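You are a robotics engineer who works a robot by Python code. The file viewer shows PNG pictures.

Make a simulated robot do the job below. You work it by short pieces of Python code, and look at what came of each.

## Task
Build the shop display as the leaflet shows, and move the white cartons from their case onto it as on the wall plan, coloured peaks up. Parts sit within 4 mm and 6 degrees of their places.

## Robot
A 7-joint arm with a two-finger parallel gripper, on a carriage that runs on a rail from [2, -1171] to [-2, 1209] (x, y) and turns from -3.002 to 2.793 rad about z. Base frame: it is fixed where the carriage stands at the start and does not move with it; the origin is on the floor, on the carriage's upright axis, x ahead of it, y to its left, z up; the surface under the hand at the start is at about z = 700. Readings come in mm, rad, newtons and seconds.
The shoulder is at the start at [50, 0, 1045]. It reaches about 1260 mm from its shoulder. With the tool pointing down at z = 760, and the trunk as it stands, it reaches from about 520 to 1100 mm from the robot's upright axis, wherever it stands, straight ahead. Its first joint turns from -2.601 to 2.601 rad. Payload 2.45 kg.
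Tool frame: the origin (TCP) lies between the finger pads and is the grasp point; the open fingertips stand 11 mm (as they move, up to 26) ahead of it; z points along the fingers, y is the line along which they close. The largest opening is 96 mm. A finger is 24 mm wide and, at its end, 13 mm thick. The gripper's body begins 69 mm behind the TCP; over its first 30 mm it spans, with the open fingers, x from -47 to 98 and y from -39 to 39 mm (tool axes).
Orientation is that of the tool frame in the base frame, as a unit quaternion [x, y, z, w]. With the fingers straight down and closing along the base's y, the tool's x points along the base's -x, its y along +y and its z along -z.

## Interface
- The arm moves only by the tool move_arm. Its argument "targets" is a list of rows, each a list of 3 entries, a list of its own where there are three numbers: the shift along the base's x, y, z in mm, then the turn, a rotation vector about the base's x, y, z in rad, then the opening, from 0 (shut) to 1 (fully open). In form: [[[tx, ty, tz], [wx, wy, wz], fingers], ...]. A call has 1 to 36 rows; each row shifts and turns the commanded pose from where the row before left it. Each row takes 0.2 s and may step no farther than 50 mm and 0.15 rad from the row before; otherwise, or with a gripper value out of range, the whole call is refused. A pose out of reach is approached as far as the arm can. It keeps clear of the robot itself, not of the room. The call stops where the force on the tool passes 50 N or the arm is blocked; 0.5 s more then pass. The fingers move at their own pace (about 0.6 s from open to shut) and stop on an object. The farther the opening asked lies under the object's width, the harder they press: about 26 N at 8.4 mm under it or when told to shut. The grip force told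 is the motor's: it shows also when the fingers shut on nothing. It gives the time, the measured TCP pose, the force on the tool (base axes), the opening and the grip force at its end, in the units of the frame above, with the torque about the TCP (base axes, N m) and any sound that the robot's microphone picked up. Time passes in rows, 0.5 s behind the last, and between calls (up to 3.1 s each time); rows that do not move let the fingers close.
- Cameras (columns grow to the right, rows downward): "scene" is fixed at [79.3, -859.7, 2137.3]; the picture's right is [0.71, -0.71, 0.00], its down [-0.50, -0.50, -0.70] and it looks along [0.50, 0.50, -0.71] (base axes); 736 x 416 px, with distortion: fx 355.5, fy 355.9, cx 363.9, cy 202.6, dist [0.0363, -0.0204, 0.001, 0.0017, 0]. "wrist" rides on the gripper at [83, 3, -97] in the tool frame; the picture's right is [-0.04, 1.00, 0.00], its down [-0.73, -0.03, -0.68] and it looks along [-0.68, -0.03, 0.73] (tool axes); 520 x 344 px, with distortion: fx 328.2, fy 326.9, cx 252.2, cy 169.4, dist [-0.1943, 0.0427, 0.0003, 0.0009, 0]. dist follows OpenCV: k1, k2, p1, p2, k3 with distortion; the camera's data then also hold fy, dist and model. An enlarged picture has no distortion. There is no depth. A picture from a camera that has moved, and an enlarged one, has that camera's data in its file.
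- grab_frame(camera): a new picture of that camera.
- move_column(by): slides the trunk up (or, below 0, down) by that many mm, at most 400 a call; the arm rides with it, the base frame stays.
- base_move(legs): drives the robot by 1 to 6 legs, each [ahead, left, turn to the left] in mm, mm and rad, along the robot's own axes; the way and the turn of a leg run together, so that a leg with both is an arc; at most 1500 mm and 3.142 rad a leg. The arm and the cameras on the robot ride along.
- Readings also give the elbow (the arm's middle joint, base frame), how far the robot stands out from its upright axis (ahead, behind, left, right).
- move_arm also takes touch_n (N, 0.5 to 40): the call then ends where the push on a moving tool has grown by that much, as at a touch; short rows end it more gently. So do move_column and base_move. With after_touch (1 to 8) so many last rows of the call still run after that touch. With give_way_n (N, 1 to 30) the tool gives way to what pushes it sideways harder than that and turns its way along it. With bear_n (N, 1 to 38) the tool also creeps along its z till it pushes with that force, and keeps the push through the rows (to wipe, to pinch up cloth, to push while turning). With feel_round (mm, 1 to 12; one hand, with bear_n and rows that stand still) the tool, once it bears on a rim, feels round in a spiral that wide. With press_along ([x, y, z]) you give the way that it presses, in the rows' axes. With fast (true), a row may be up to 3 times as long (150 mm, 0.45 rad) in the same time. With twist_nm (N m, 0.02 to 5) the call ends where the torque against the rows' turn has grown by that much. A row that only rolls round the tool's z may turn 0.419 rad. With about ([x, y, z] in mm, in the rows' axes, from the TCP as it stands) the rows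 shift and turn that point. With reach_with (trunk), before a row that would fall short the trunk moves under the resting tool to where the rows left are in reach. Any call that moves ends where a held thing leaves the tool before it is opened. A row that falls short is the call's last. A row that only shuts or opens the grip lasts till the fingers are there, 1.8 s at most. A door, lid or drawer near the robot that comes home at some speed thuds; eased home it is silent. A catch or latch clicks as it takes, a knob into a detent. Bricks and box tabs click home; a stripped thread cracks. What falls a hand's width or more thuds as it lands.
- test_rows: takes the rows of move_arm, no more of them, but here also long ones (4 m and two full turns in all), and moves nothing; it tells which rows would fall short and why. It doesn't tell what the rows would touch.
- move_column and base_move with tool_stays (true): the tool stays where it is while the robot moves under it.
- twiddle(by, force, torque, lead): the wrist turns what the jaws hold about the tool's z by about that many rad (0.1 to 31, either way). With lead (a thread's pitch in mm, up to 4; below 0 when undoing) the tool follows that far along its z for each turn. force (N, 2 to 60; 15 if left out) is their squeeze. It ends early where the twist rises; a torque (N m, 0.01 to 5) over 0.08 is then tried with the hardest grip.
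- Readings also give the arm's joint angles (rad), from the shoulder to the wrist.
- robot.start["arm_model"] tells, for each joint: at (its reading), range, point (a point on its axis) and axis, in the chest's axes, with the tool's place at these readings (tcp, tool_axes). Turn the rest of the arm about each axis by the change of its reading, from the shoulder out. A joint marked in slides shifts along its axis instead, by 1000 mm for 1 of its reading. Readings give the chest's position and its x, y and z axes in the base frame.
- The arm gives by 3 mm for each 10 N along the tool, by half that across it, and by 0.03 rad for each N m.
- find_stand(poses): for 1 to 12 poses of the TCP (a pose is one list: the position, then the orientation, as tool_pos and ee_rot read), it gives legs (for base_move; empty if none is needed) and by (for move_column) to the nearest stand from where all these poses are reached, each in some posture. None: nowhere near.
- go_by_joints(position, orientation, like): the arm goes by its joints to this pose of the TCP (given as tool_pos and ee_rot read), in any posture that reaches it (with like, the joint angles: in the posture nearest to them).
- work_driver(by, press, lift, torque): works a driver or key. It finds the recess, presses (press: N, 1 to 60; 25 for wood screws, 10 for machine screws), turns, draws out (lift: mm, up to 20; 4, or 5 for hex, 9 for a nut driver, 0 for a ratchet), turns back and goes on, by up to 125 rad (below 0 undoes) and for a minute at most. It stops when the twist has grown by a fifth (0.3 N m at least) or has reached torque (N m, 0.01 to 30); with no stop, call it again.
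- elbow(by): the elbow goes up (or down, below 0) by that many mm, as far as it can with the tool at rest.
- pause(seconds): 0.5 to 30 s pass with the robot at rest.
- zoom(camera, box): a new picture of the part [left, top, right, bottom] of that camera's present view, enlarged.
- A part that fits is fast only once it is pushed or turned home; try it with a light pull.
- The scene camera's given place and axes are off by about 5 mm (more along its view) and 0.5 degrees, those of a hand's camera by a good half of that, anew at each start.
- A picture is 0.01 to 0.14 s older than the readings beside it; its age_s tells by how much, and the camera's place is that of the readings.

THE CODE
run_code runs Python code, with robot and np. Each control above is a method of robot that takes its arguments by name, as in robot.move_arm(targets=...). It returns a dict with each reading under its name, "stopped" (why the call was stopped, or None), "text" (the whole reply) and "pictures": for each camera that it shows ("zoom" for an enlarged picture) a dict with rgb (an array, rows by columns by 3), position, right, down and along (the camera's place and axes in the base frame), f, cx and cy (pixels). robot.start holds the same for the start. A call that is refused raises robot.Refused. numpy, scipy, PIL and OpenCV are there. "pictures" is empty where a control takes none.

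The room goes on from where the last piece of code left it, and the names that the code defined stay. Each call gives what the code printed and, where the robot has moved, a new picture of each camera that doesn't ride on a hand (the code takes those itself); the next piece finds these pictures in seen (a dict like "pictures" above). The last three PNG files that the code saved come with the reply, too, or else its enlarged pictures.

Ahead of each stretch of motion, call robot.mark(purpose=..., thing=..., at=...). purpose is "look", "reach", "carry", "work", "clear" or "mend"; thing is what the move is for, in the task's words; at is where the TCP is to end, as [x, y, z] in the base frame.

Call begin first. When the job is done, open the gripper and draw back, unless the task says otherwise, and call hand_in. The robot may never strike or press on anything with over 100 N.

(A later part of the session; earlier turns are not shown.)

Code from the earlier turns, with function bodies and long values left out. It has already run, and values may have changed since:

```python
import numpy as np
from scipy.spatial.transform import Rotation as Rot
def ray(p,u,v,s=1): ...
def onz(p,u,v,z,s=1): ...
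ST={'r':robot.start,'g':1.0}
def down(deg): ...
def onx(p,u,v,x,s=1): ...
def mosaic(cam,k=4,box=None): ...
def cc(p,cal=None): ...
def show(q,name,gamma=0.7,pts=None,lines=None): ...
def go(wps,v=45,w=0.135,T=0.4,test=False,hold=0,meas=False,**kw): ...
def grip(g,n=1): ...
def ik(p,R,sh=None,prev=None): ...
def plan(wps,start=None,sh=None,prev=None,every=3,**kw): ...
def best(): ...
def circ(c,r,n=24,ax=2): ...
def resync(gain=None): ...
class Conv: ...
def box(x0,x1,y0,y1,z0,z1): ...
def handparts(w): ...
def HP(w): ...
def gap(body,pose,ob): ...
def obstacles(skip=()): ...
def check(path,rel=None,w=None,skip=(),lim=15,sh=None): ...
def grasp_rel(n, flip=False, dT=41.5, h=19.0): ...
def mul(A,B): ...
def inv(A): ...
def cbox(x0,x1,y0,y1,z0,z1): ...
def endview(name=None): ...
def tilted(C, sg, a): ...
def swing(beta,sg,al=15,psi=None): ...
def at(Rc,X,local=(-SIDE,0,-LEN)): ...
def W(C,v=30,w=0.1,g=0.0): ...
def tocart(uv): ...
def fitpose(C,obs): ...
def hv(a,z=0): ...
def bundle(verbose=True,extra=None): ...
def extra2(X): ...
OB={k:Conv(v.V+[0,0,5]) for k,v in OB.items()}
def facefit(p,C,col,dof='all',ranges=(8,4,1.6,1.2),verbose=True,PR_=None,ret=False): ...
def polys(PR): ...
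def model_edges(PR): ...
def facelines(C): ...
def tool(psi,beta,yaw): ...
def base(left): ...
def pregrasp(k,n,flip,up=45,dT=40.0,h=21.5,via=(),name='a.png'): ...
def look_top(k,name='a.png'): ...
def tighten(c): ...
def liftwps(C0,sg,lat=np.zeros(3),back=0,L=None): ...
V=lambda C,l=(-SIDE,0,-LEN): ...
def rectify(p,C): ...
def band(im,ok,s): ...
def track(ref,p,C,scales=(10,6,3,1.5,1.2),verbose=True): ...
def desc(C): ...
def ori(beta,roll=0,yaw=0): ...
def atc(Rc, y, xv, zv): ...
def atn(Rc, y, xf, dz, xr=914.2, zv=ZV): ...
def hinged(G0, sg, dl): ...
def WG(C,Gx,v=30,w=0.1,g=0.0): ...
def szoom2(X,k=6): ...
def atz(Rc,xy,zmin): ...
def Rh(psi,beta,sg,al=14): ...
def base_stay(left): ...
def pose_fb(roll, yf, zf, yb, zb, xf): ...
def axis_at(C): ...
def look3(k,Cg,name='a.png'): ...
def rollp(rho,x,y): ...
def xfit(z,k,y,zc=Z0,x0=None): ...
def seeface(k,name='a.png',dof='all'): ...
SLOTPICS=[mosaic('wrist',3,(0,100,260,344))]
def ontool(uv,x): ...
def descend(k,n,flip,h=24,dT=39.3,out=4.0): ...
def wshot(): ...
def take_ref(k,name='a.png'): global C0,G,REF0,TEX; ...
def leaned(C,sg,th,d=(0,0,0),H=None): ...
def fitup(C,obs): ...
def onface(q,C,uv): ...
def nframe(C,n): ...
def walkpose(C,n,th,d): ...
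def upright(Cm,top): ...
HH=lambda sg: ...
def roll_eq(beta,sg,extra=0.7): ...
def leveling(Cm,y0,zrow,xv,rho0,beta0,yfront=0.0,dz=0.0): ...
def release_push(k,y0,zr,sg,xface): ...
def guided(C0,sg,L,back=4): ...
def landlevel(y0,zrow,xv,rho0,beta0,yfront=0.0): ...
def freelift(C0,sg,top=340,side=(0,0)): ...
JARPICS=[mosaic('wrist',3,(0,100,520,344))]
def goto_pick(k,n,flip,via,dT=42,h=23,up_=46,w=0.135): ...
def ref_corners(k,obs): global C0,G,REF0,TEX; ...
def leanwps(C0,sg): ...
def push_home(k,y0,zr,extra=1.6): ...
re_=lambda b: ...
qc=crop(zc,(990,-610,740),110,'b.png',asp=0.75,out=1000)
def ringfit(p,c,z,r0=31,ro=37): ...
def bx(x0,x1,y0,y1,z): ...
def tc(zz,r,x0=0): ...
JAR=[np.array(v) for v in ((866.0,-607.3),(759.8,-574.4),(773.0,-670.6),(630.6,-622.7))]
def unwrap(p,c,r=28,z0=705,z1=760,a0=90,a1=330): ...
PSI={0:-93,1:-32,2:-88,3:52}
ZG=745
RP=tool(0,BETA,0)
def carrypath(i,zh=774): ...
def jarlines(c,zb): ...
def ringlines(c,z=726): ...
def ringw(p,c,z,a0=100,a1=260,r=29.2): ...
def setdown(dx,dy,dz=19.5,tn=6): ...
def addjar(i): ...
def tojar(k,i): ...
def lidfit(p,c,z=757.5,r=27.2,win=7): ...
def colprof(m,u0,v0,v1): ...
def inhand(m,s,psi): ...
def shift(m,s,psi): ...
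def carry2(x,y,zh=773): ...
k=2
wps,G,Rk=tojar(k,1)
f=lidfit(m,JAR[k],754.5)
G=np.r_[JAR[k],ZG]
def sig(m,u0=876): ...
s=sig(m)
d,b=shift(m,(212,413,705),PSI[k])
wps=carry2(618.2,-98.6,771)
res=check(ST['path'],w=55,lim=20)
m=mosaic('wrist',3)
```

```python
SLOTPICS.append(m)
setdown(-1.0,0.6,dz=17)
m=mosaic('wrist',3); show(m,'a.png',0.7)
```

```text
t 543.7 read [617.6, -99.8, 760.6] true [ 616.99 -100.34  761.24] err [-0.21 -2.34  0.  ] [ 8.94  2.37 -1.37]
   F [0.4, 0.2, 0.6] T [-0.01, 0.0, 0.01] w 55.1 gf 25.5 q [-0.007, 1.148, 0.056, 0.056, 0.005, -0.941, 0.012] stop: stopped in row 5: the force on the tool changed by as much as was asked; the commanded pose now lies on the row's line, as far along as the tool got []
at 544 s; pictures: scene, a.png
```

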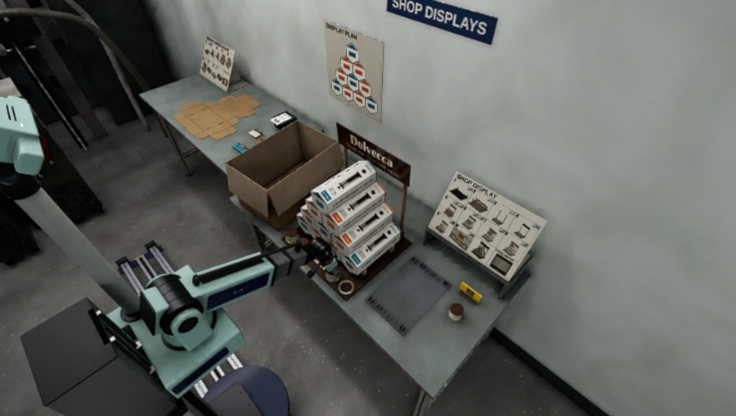

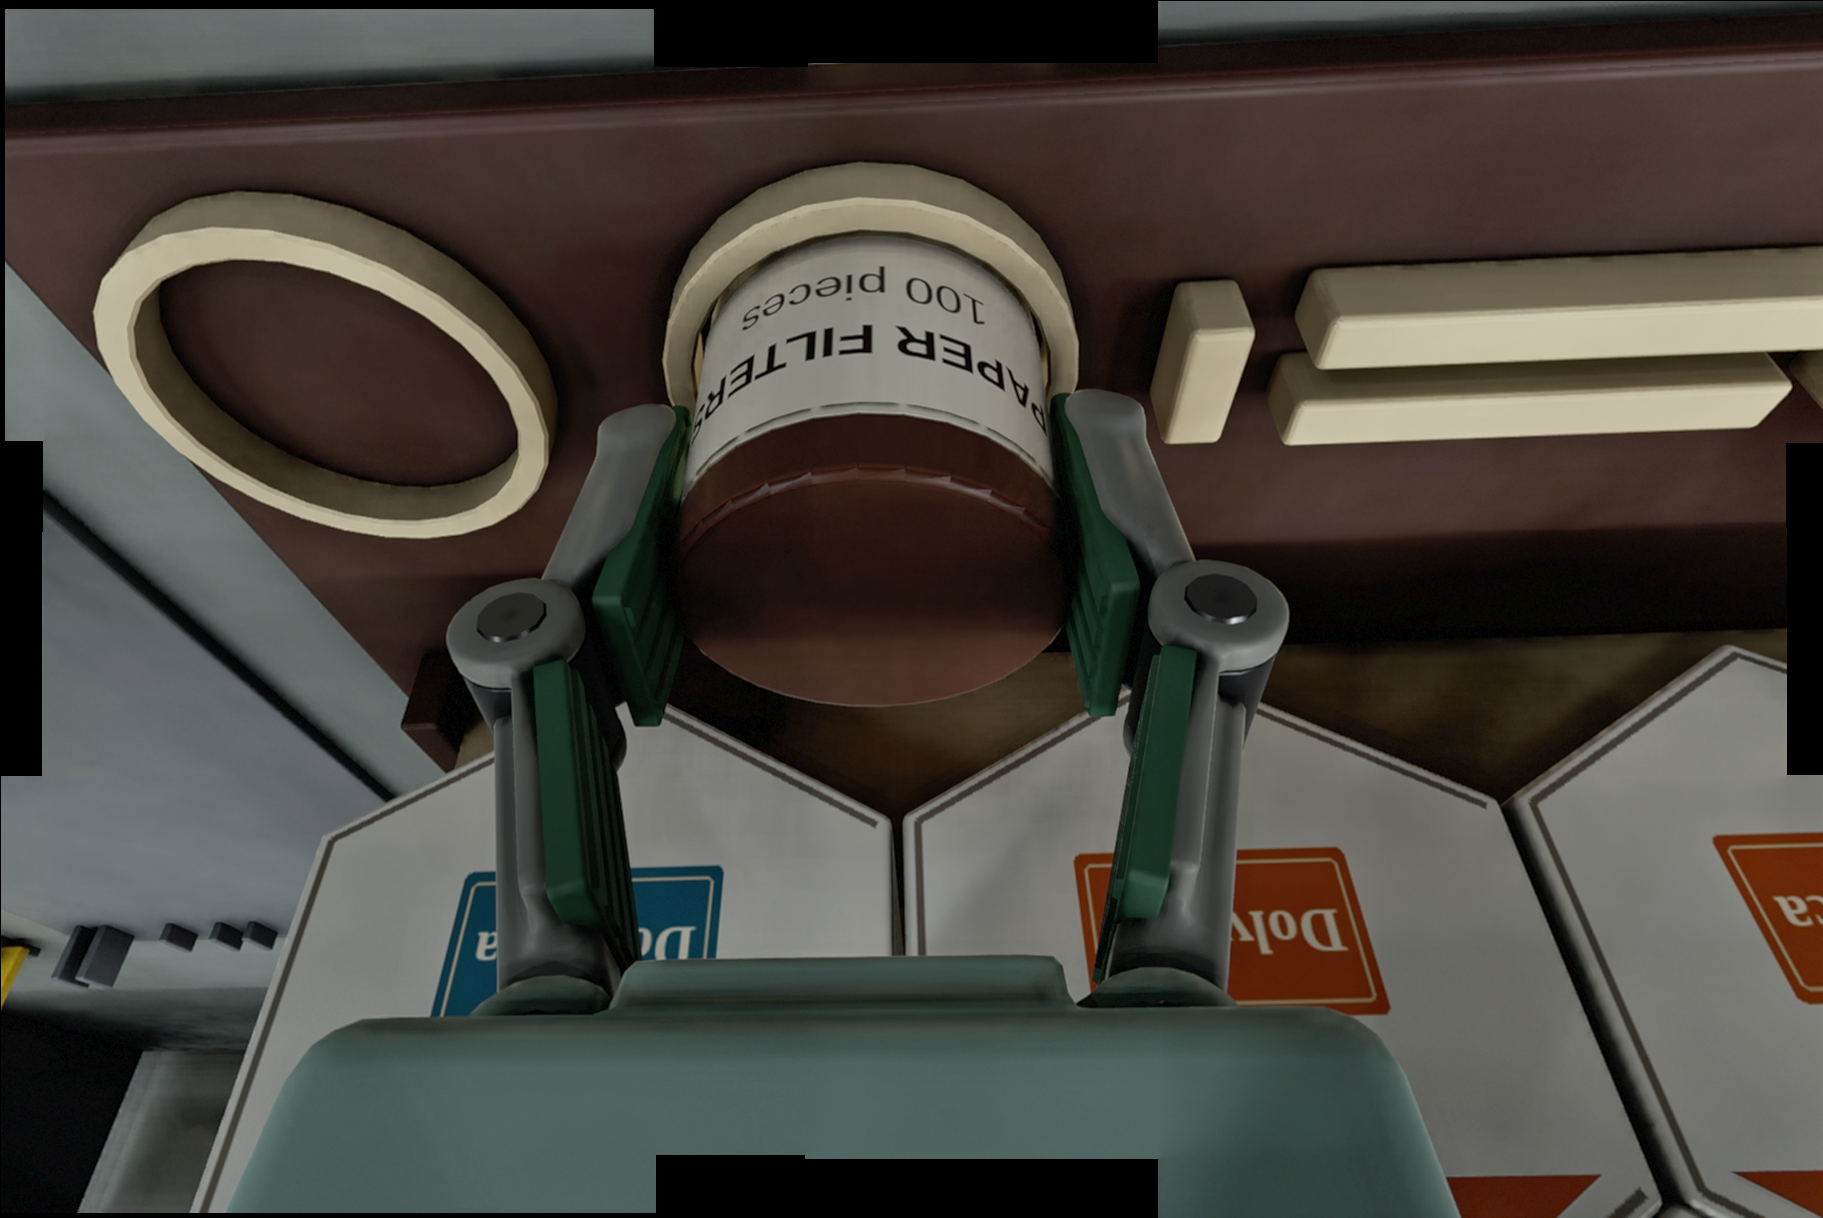

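```python
SLOTPICS.append(m)
addjar(2); k=0; JAR[0]=JAR[0]+[1.5,0.5]
robot.mark(purpose='clear',thing='third jar',at=[607,-100,807])
grip(0.72)
assert ST['r']['gripper_width']>65
wps,G,Rk=tojar(k,2)
Q=plan(wps,every=0); res=check(ST['path'],lim=14)
assert min(v[0] for v in res.values())>2
robot.mark(purpose='reach',thing='fourth jar',at=[*map(float,G)])
go(wps)
m=mosaic('wrist',3); JARPICS.append(m)
f=lidfit(m,JAR[k],754.5); print(f)
show(m,'a.png',0.7,None,[circ((*f[:2],zz),27.3,48) for zz in (703,754.5)])
```

```text
t 544.2 read [616.8, -98.8, 762.3] true [617.24 -99.53 762.01] err [ 0.04 -1.53  0.77] [ 6.86  1.78 -0.7 ]
   F [0.3, -0.1, 0.6] T [-0.03, 0.01, 0.01] w 69.0 gf 0.1 q [-0.007, 1.152, 0.056, 0.056, 0.005, -0.944, 0.012] stop: None []
rows 21 min [ -0.02   1.15 538.99  -0.2   -1.29  -0.34] max [  0.49   1.38 950.13   0.07  -0.94   1.18] step [ 0.09  0.03 34.3   0.03  0.03  0.13]
close: [(4.6, 1, ('fingm', 'placed2')), (5.6, 2, ('fingp', 'placed2')), (9.0, 0, ('linkm', 'placed2')), (10.6, 0, ('linkp', 'placed2')), (11.1, 0, ('fingm', 'rings')), (11.1, 0, ('fingp', 'rings'))]
t 548.9 read [868.7, -593.9, 808.4] true [ 868.03 -593.06  807.65] err [-1.84 -1.63  2.01] [ 5.32 -3.33 -0.3 ]
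   F [-0.3, 0.3, -0.8] T [-0.01, 0.03, 0.02] w 76.8 gf 0.0 q [0.501, 1.372, 0.244, 0.244, -0.19, -1.288, 1.176] stop: None []
[ 868.93 -604.9    27.26]
at 549 s; pictures: scene, a.png
```

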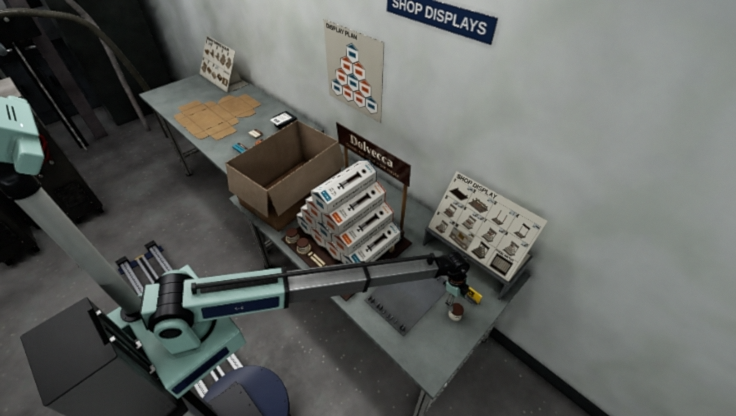

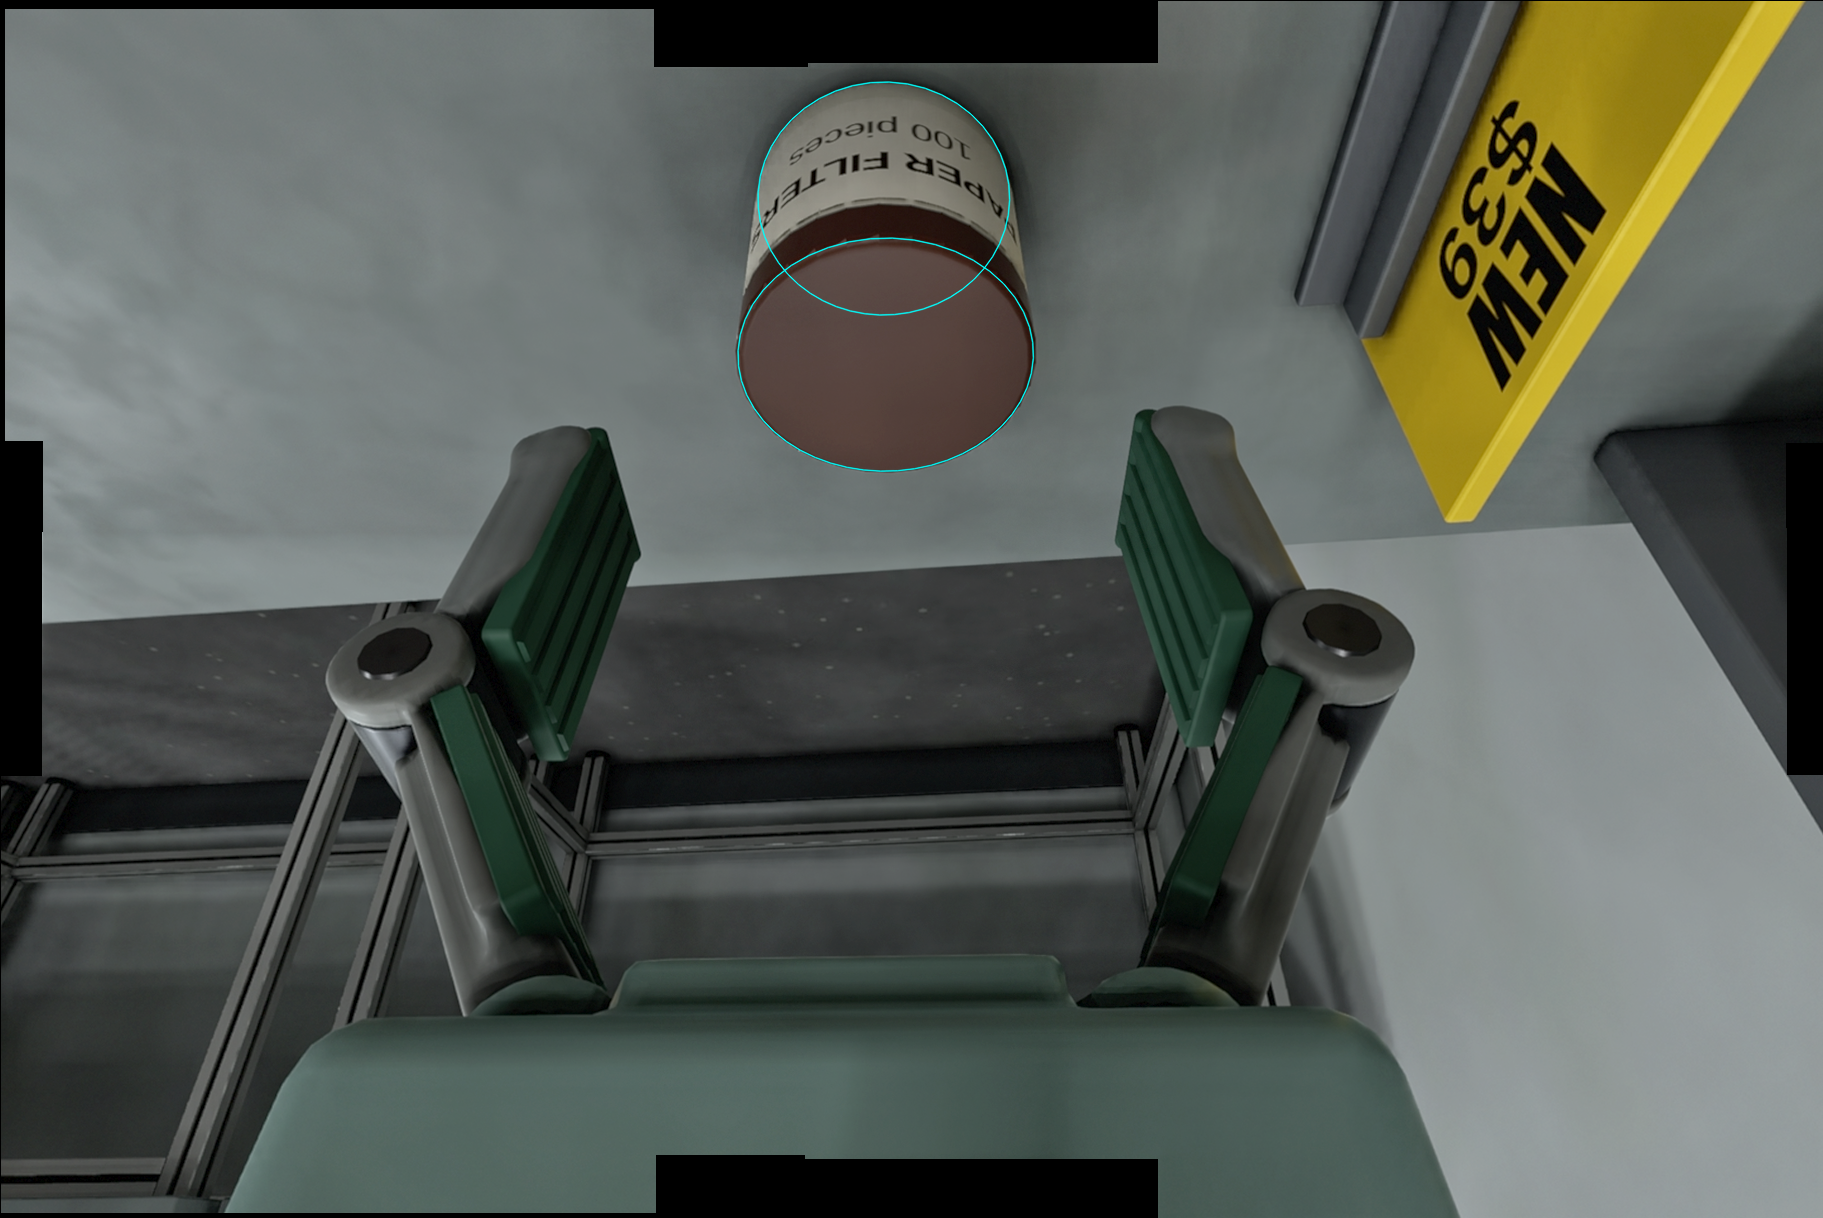

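```python
JAR[k]=f[:2].copy(); G=np.r_[JAR[k],ZG]
go([(G+[1.0,1.8,-1.3],Rk,0.8,25)])
grip(0)
m=mosaic('wrist',3); show(m,'a.png',0.7); JARPICS.append(m)
s=sig(m); print(s)
```

```text
t 550.4 read [868.9, -605.6, 746.1] true [ 867.81 -605.68  744.75] err [-2.12 -2.58  1.05] [ 6.34 -3.65  0.16]
   F [0.9, -0.8, -1.1] T [0.02, 0.02, -0.04] w 76.8 gf 0.1 q [0.513, 1.311, 0.255, 0.255, -0.194, -1.223, 1.176] stop: None []
t 551.5 read [868.9, -605.3, 746.2] true [ 867.77 -605.42  744.9 ] err [-2.17 -2.32  1.2 ] [ 5.81 -4.3   0.22]
   F [0.0, -0.2, 0.6] T [0.0, -0.01, -0.02] w 55.1 gf 26.2 q [0.513, 1.311, 0.255, 0.255, -0.194, -1.222, 1.176] stop: None []
(207, 406, 775)
at 552 s; pictures: scene, a.png
```

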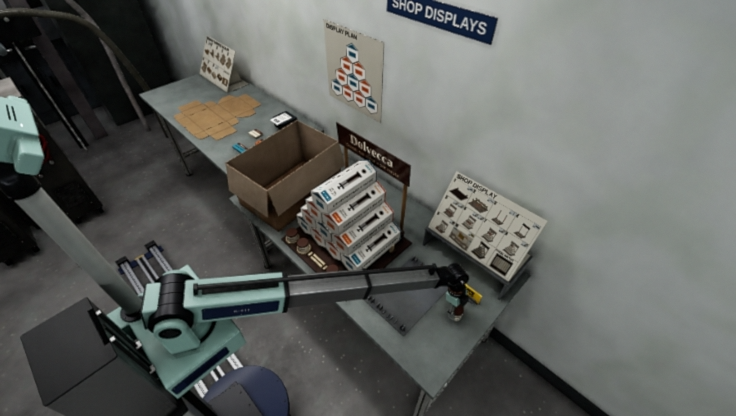

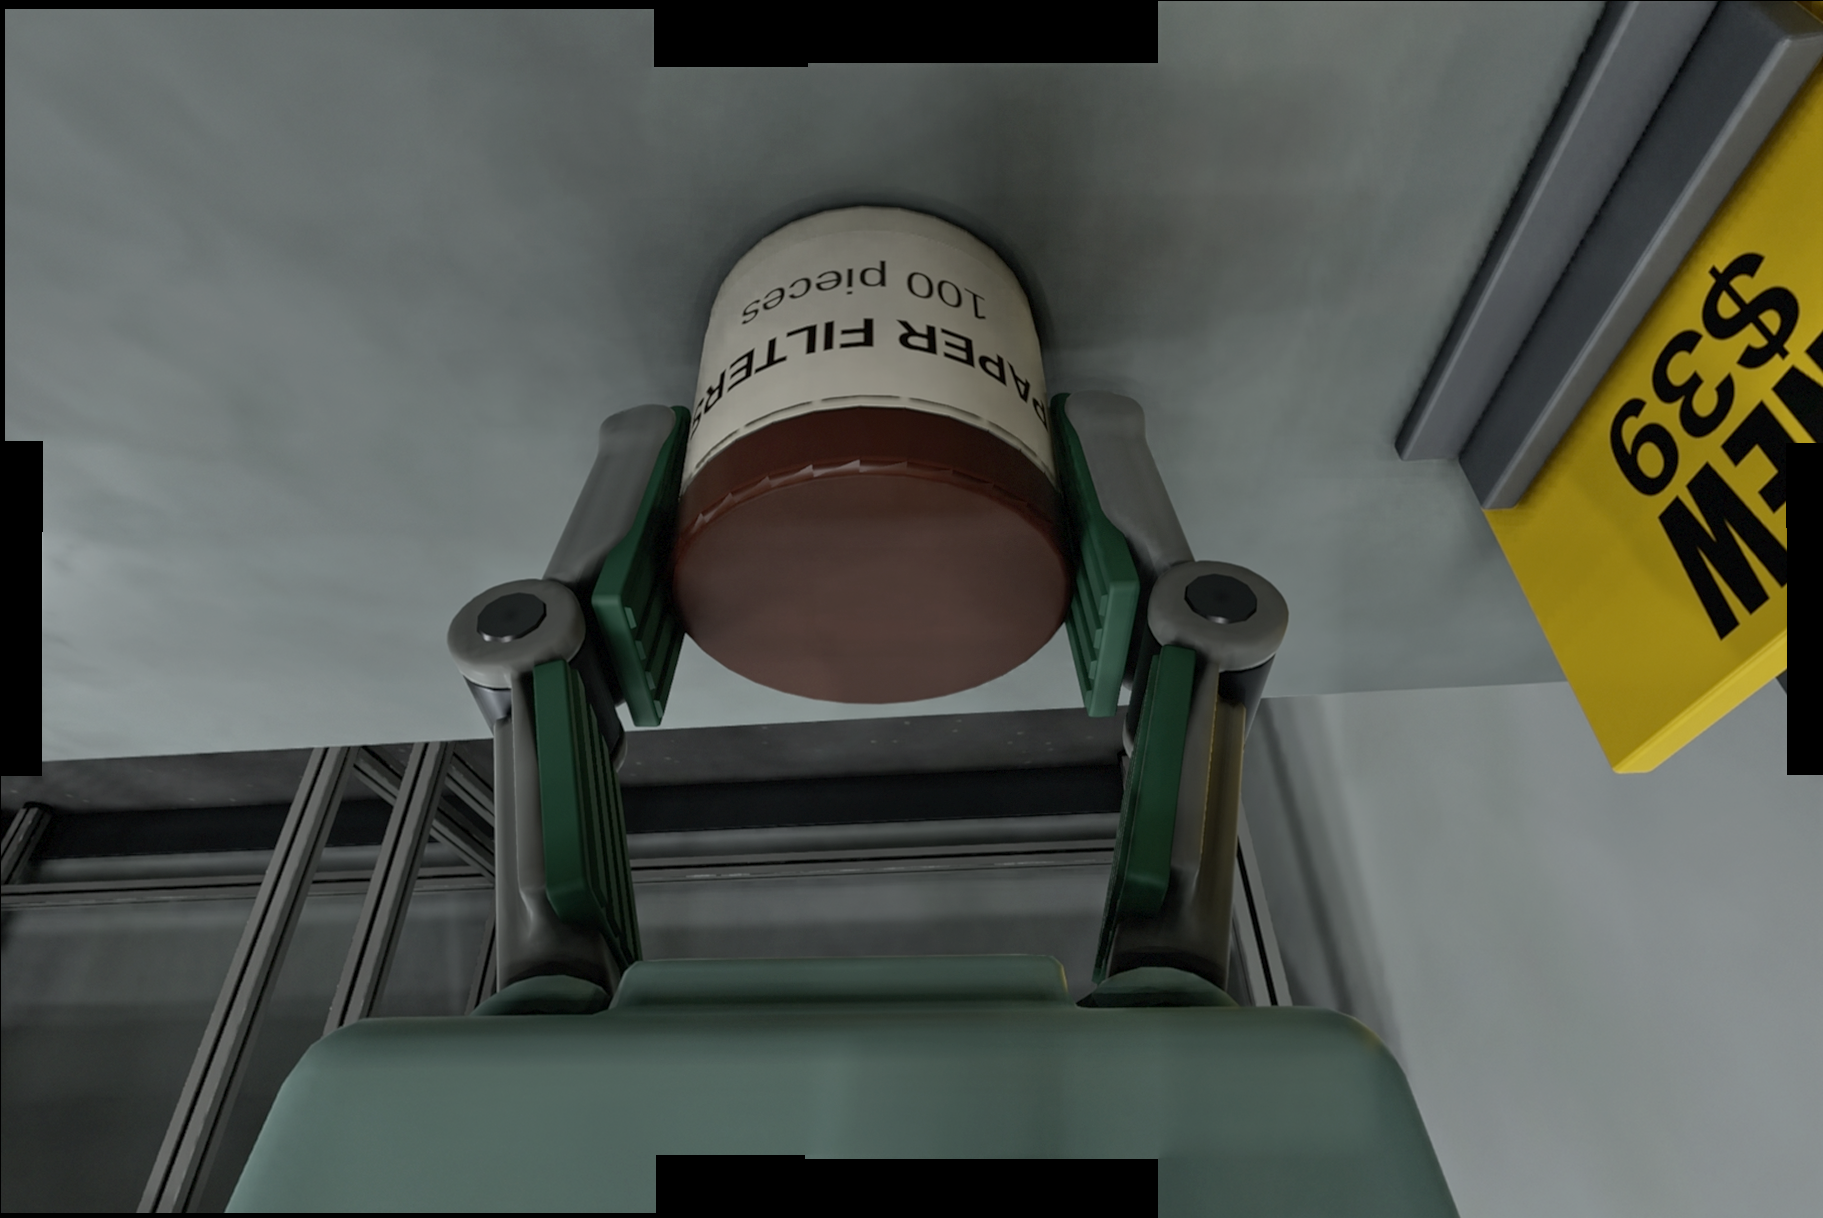

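```python
d,b=shift(m,(207,406,702),PSI[k]); print(d,b)
OB.pop('jar0',None)
p,R=ST['cmd']
wps=[(p+[0,0,72],R,0,30),(np.r_[612,-310,825],RP,0,45),(np.r_[618.3,-188.3,797],RP,0,40),(np.r_[618.3,-188.3,771],RP,0,15)]
Q=plan(wps,every=0); res=check(ST['path'],w=55,lim=20)
assert not res or min(v[0] for v in res.values())>8
robot.mark(purpose='carry',thing='fourth jar',at=[618,-190,760])
go(wps)
m=mosaic('wrist',3); show(m,'a.png',0.7)
print(ringw(m,(618.5,-190),724),best()[0])
```

```text
[-2.28 -0.82] [-2.56 -3.36 -3.66]
rows 22 min [  0.15   1.17 566.27  -0.2   -1.28  -0.36] max [  0.5    1.38 969.83   0.08  -0.96   1.18] step [ 0.07  0.03 33.25  0.03  0.03  0.13]
close: [(13.7, 22, ('linkp', 'placed2')), (15.6, 22, ('fingm', 'rings')), (18.1, 22, ('fingp', 'rings')), (19.5, 21, ('fingp', 'placed2'))]
t 556.4 read [618.6, -190.3, 772.4] true [ 617.18 -190.04  771.92] err [-1.12 -1.74  0.92] [ 6.39  3.84 -5.41]
   F [-0.2, -0.2, 0.4] T [-0.02, 0.04, -0.01] w 55.1 gf 25.6 q [0.164, 1.173, 0.058, 0.058, 0.044, -0.972, -0.173] stop: None []
(array([ 618.7 , -189.54,   29.59]), array([ 618.21, -189.53])) [ 618.03 -189.55  771.77]
at 556 s; pictures: scene, a.png
```

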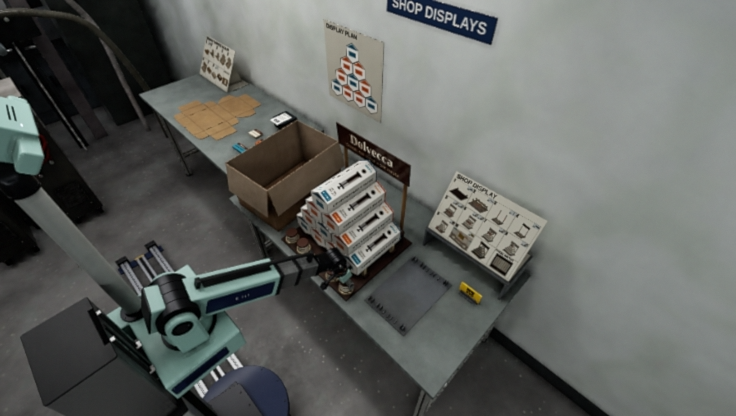

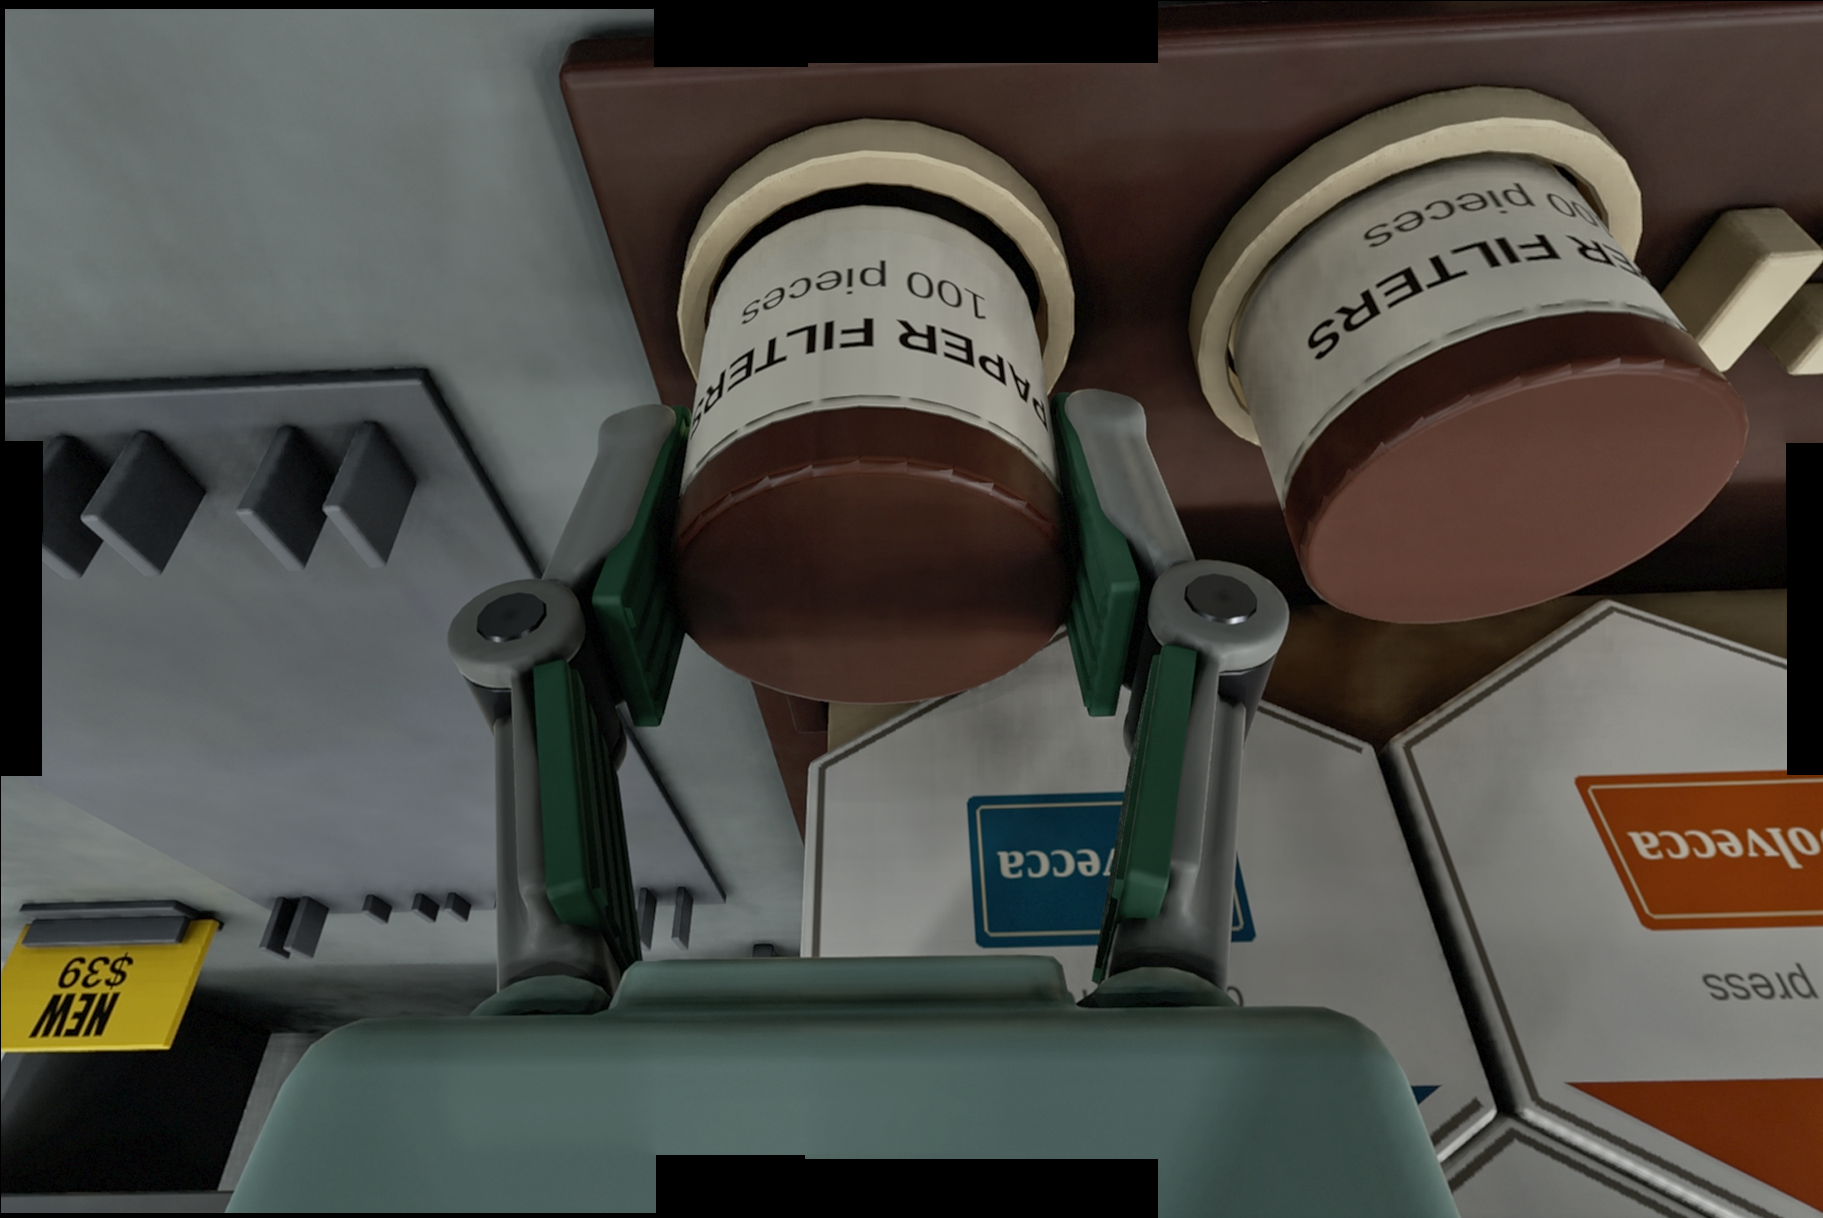

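```python
setdown(1.1,0.6,dz=16.5)
m=mosaic('wrist',3); show(m,'a.png',0.7)
```

```text
t 558.2 read [619.0, -190.2, 759.8] true [ 618.25 -188.13  759.48] err [-1.15 -0.43  0.  ] [ 6.55  4.26 -5.31]
   F [0.4, 0.8, -0.4] T [-0.03, 0.02, 0.0] w 55.1 gf 25.6 q [0.164, 1.154, 0.059, 0.059, 0.045, -0.953, -0.173] stop: stopped in row 5: the force on the tool changed by as much as was asked; the commanded pose now lies on the row's line, as far along as the tool got []
at 558 s; pictures: scene, a.png
```

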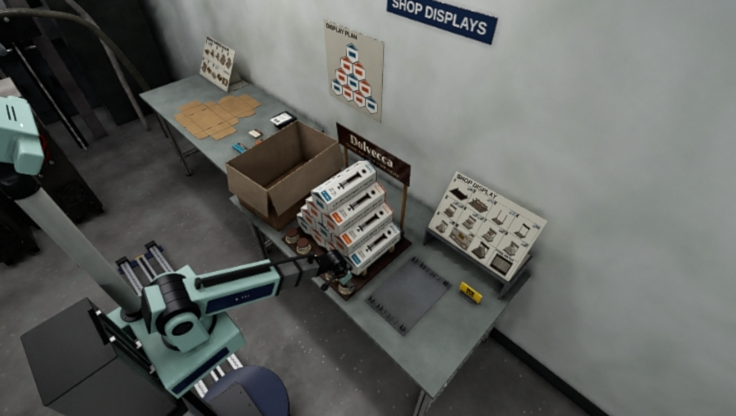

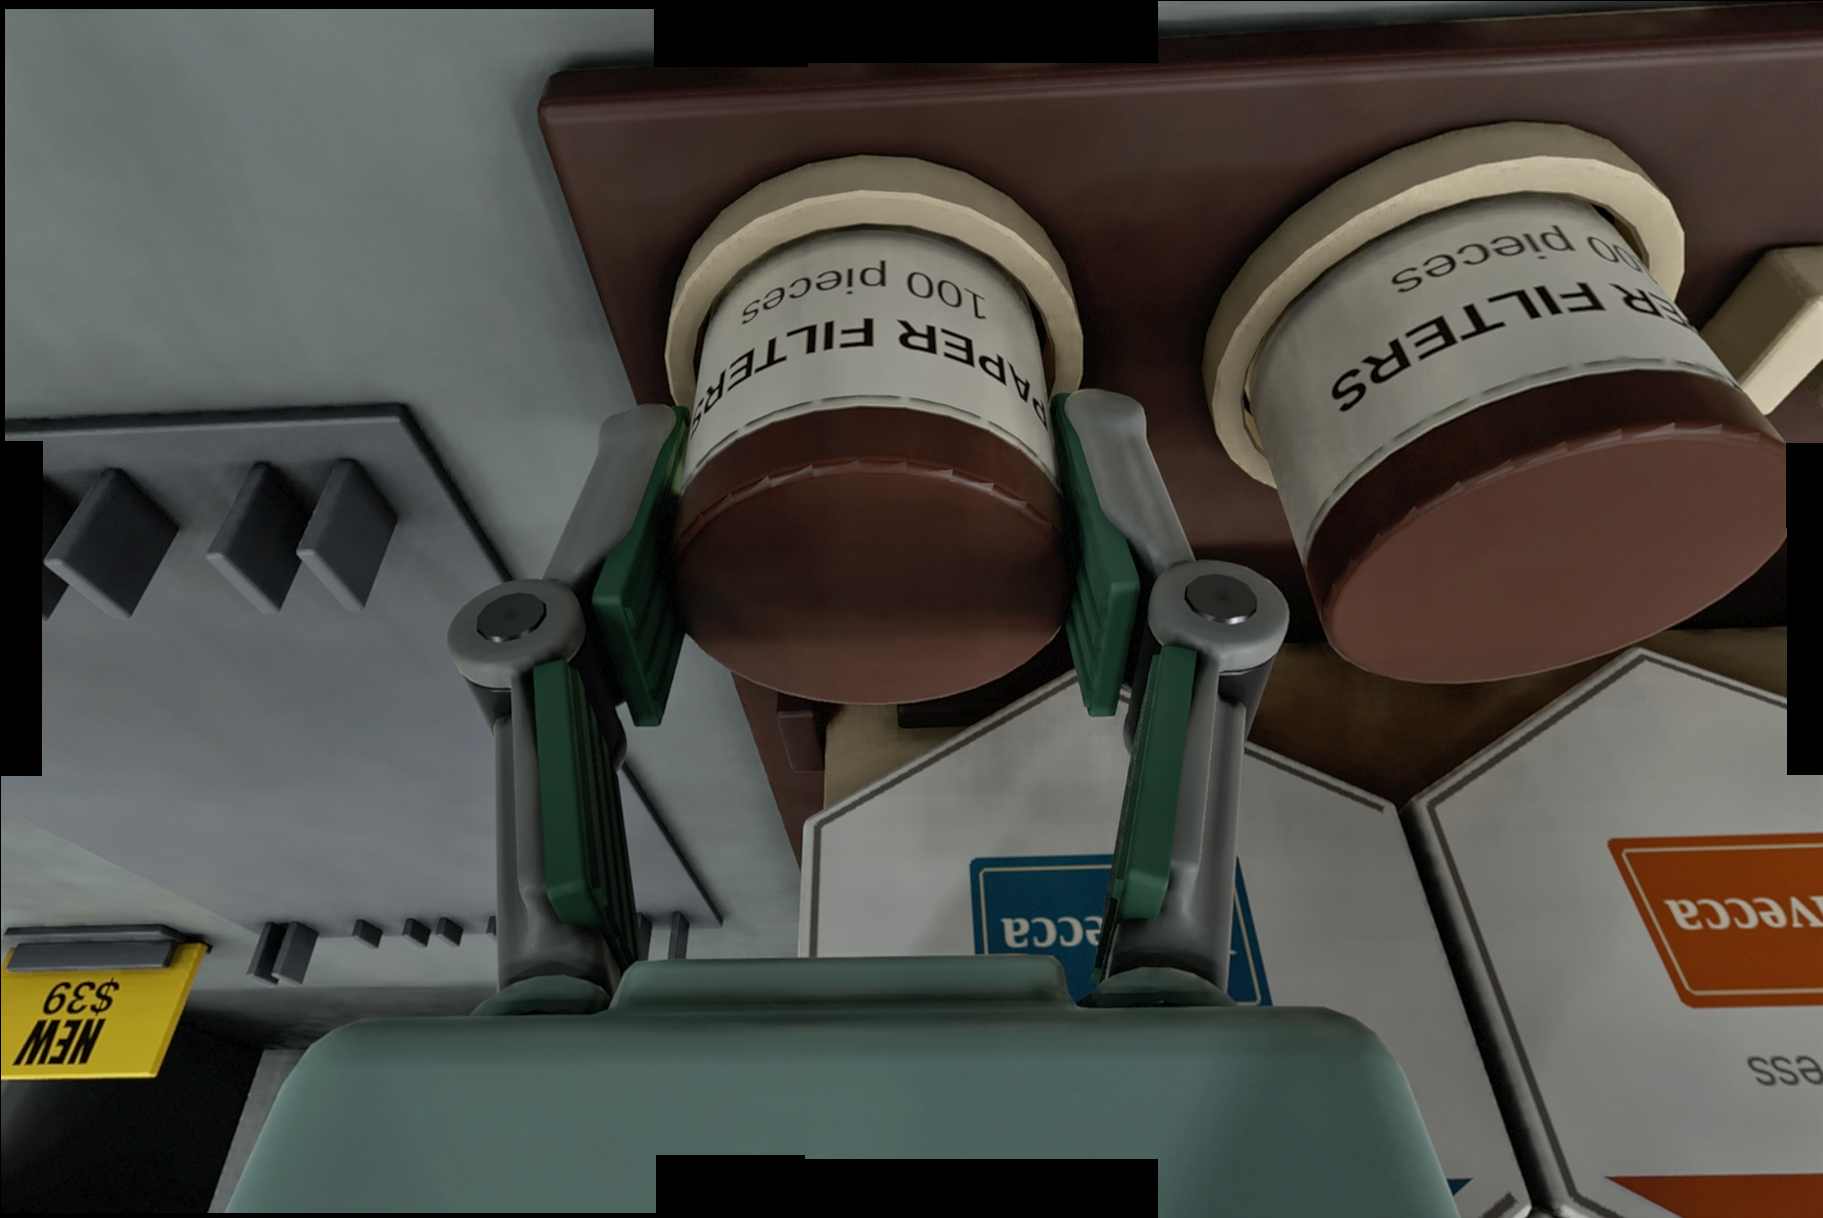

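```python
print(len(JARPICS),len(SLOTPICS))
def tri2(obs):
    A=np.zeros((3,3)); b=np.zeros(3); rs=[]
    for p,u_,v_ in obs:
        o,d=ray(cc(p),u_,v_); d=d/np.linalg.norm(d); M=np.eye(3)-np.outer(d,d); A+=M; b+=M@o; rs.append((o,M))
    X=np.linalg.solve(A,b); return X,[round(float(np.linalg.norm(M@(X-o))),1) for o,M in rs]
JP=JARPICS
print('top -y',tri2([(JP[1],105,800),(JP[5],1447,520),(JP[6],1615,771),(JP[3],1055,857)]),tri2([(JP[1],105,800),(JP[5],1447,520),(JP[6],1615,771),(JP[3],1055,857),(qc,717,483)]))
print('bot -y',tri2([(JP[1],175,667),(JP[5],1362,340),(JP[6],1484,511),(JP[3],1040,716)]))
print('top +y',tri2([(JP[1],372,868),(JP[2],298,1055),(qc,183,88)]))
print('top back -y',tri2([(JP[5],1473,520),(JP[6],1650,770),(qc,737,458)]))
P5=cc(JP[5]); print([onz(P5,*a,763) for a in ((1447,520),(1473,520),(1757,0),(1805,0))])
SP=SLOTPICS
print('bar back +y',tri2([(SP[3],505,418),(SP[4],482,476),(SP[5],1725,368),(SP[6],1757,427)]))
print('bar back -y',tri2([(SP[3],97,436),(SP[4],50,493),(SP[5],1277,387),(SP[6],1287,445)]))
print('bar front +y',tri2([(SP[3],470,348),(SP[4],441,404),(SP[5],1790,290)]))
print('bar front -y',tri2([(SP[3],30,367),(SP[5],1303,309),(SP[6],1318,370)]))
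z=robot.zoom(camera='scene',box=[420,225,543,294])['pictures']['zoom']; z['cam']='scene'; show(z,'a.png',0.6); zst=z
```

```text
7 7
top -y (array([ 981.95, -647.16,  765.31]), [1.0, 0.1, 0.6, 0.6]) (array([ 982.21, -647.76,  764.98]), [1.2, 0.3, 0.5, 0.9, 1.3])
bot -y (array([ 981.41, -646.85,  708.21]), [0.3, 0.2, 2.2, 2.6])
top +y (array([ 981.4 , -548.93,  765.43]), [1.4, 1.0, 0.4])
top back -y (array([ 987.94, -648.7 ,  764.43]), [0.2, 0.2, 0.1])
[array([ 983.95, -649.99,  763.  ]), array([ 989.45, -650.55,  763.  ]), array([ 983.01, -549.84,  763.  ]), array([ 989.  , -550.42,  763.  ])]
bar back +y (array([631.06,  50.12, 728.26]), [1.0, 0.9, 0.7, 1.1])
bar back -y (array([631.35, -28.84, 728.19]), [0.8, 0.8, 0.1, 0.7])
bar front +y (array([615.1 ,  49.59, 727.05]), [0.7, 0.7, 0.3])
bar front -y (array([614.65, -29.31, 728.2 ]), [0.6, 0.2, 0.7])
at 558 s; pictures: a.png
```

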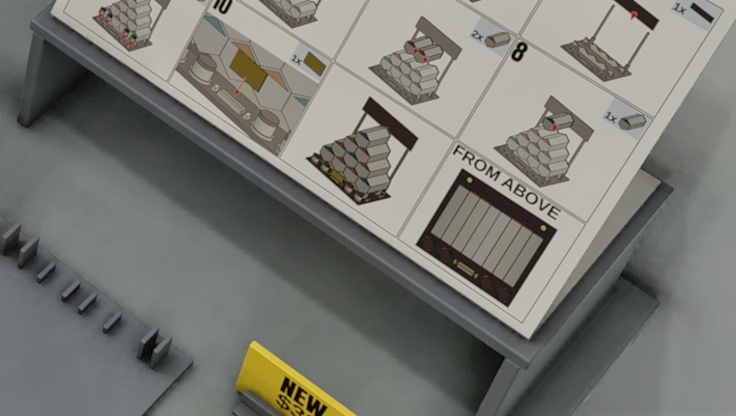

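```python
Z=cc(zst); b=onz(Z,22,124,703); print(b, onx(Z,33,25,b[0]), onx(Z,530,365,b[0]), onx(Z,535,338,b[0]+15))
P5=cc(JP[5]); print('leg',onz(P5,1596,458,703))
OB['stand']=Conv(box(b[0]-8,1280,-720,-260,703,1100)); OB['card']=Conv(box(982,988,-649,-548,703,765)); addjar(3)
RC=down(-90); print(RC.as_matrix())
CG=np.array([985,-598.5,757.])
for yb in (-250,-300,-350): print(yb,ik(CG,RC,np.array([50,yb,1207.]),np.array([0,0,0,0,-1.2,0])))
print(ik([618.3,10.5,767],RC,np.array([50,0,1207.]),np.array([0,0,0,0,-1.2,0])))
```

```text
[1065.68 -278.45  703.  ] [1065.68 -271.6   824.77] [1065.68 -709.6   826.76] [1080.68 -702.06  835.91]
leg [1065.34 -701.57  703.  ]
[[-0.  1.  0.]
 [ 1.  0.  0.]
 [ 0.  0. -1.]]
-250 [   0.36    1.34 1024.77    0.     -1.34    1.21]
-300 [   0.31    1.34 1008.86    0.     -1.34    1.26]
-350 [  0.26   1.33 995.21   0.    -1.33   1.31]
[ -0.02   1.2  610.72   0.    -1.2    1.59]
at 558 s; pictures: none, as the robot has not moved
```

```python
robot.mark(purpose='clear',thing='fourth jar',at=[602,-189,825])
grip(0.72)
assert ST['r']['gripper_width']>65
p,R=ST['cmd']
go([(p-70*R.as_matrix()[:,2],R,0.72,32)])
robot.mark(purpose='reach',thing='price card',at=[985,-598.5,757])
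base(-190)
resync(0.9)
pre=CG+[0,0,62]
wps=[(pre+[-25,14,14],RC,0.3,45),(pre,RC,0.3,30)]
Q=plan(wps,every=0); res=check(ST['path'],lim=25)
```

```text
t 558.8 read [619.7, -189.2, 763.2] true [ 617.94 -189.57  762.55] err [-1.46 -1.87  3.08] [ 5.89  4.57 -5.25]
   F [0.7, -1.4, -0.6] T [-0.01, -0.04, -0.02] w 68.9 gf 0.2 q [0.164, 1.157, 0.059, 0.059, 0.045, -0.956, -0.173] stop: None []
t 560.5 read [604.7, -189.5, 832.1] true [ 604.07 -190.21  832.16] err [-0.77 -2.51  4.21] [ 7.    5.44 -5.56]
   F [-0.7, 0.4, 0.0] T [0.01, -0.02, -0.01] w 68.9 gf 0.1 q [0.169, 1.265, 0.04, 0.04, 0.042, -1.065, -0.173] stop: None []
[   4.1  -296.7     0.01] [-0.4, -298.9, 1207.6] [603.3, -382.8, 831.9] [ 604.38 -382.25  831.27] [ 610.35 -377.83  827.95] None 562.6
resync [-6.51 -4.7   3.64] [ 2.49 -2.2  -2.48]
rows 15 min [  0.16   1.26 541.81  -0.02  -1.4   -0.17] max [  0.31   1.4  997.15   0.04  -1.05   1.26] step [ 0.01  0.02 36.93  0.01  0.03  0.12]
close: [(10.3, 15, ('wrist', 'stand')), (12.7, 15, ('arm', 'stand'))]
at 563 s; pictures: scene
```

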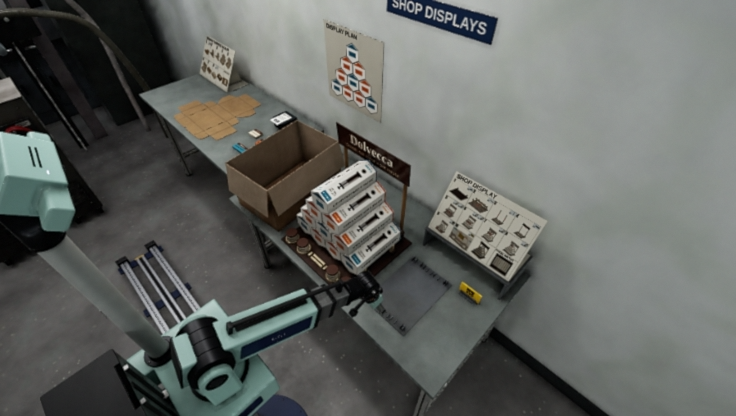

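```python
robot.mark(purpose='reach',thing='price card',at=[985,-598.5,757])
go(wps)
m=mosaic('wrist',3); CP=[m]
def cardlines(c,R=Rot.identity()):
    V=lambda x,y,z: np.array(c)+R.apply([x,y,z])
    return [np.array([V(-3,-50,zz),V(3,-50,zz),V(3,50,zz),V(-3,50,zz),V(-3,-50,zz)]) for zz in (0,60)]
show(m,'a.png',0.7,None,cardlines((985,-598.5,705)))
```

```text
t 566.0 read [983.5, -600.4, 821.8] true [ 983.78 -600.75  821.96] err [-1.22 -2.25  2.96] [-0.46 -0.55  2.61]
   F [0.1, -1.1, 0.6] T [-0.01, -0.01, -0.01] w 28.4 gf 0.1 q [0.318, 1.4, 0.267, 0.267, 0.0, -1.401, 1.257] stop: None []
at 566 s; pictures: scene, a.png
```

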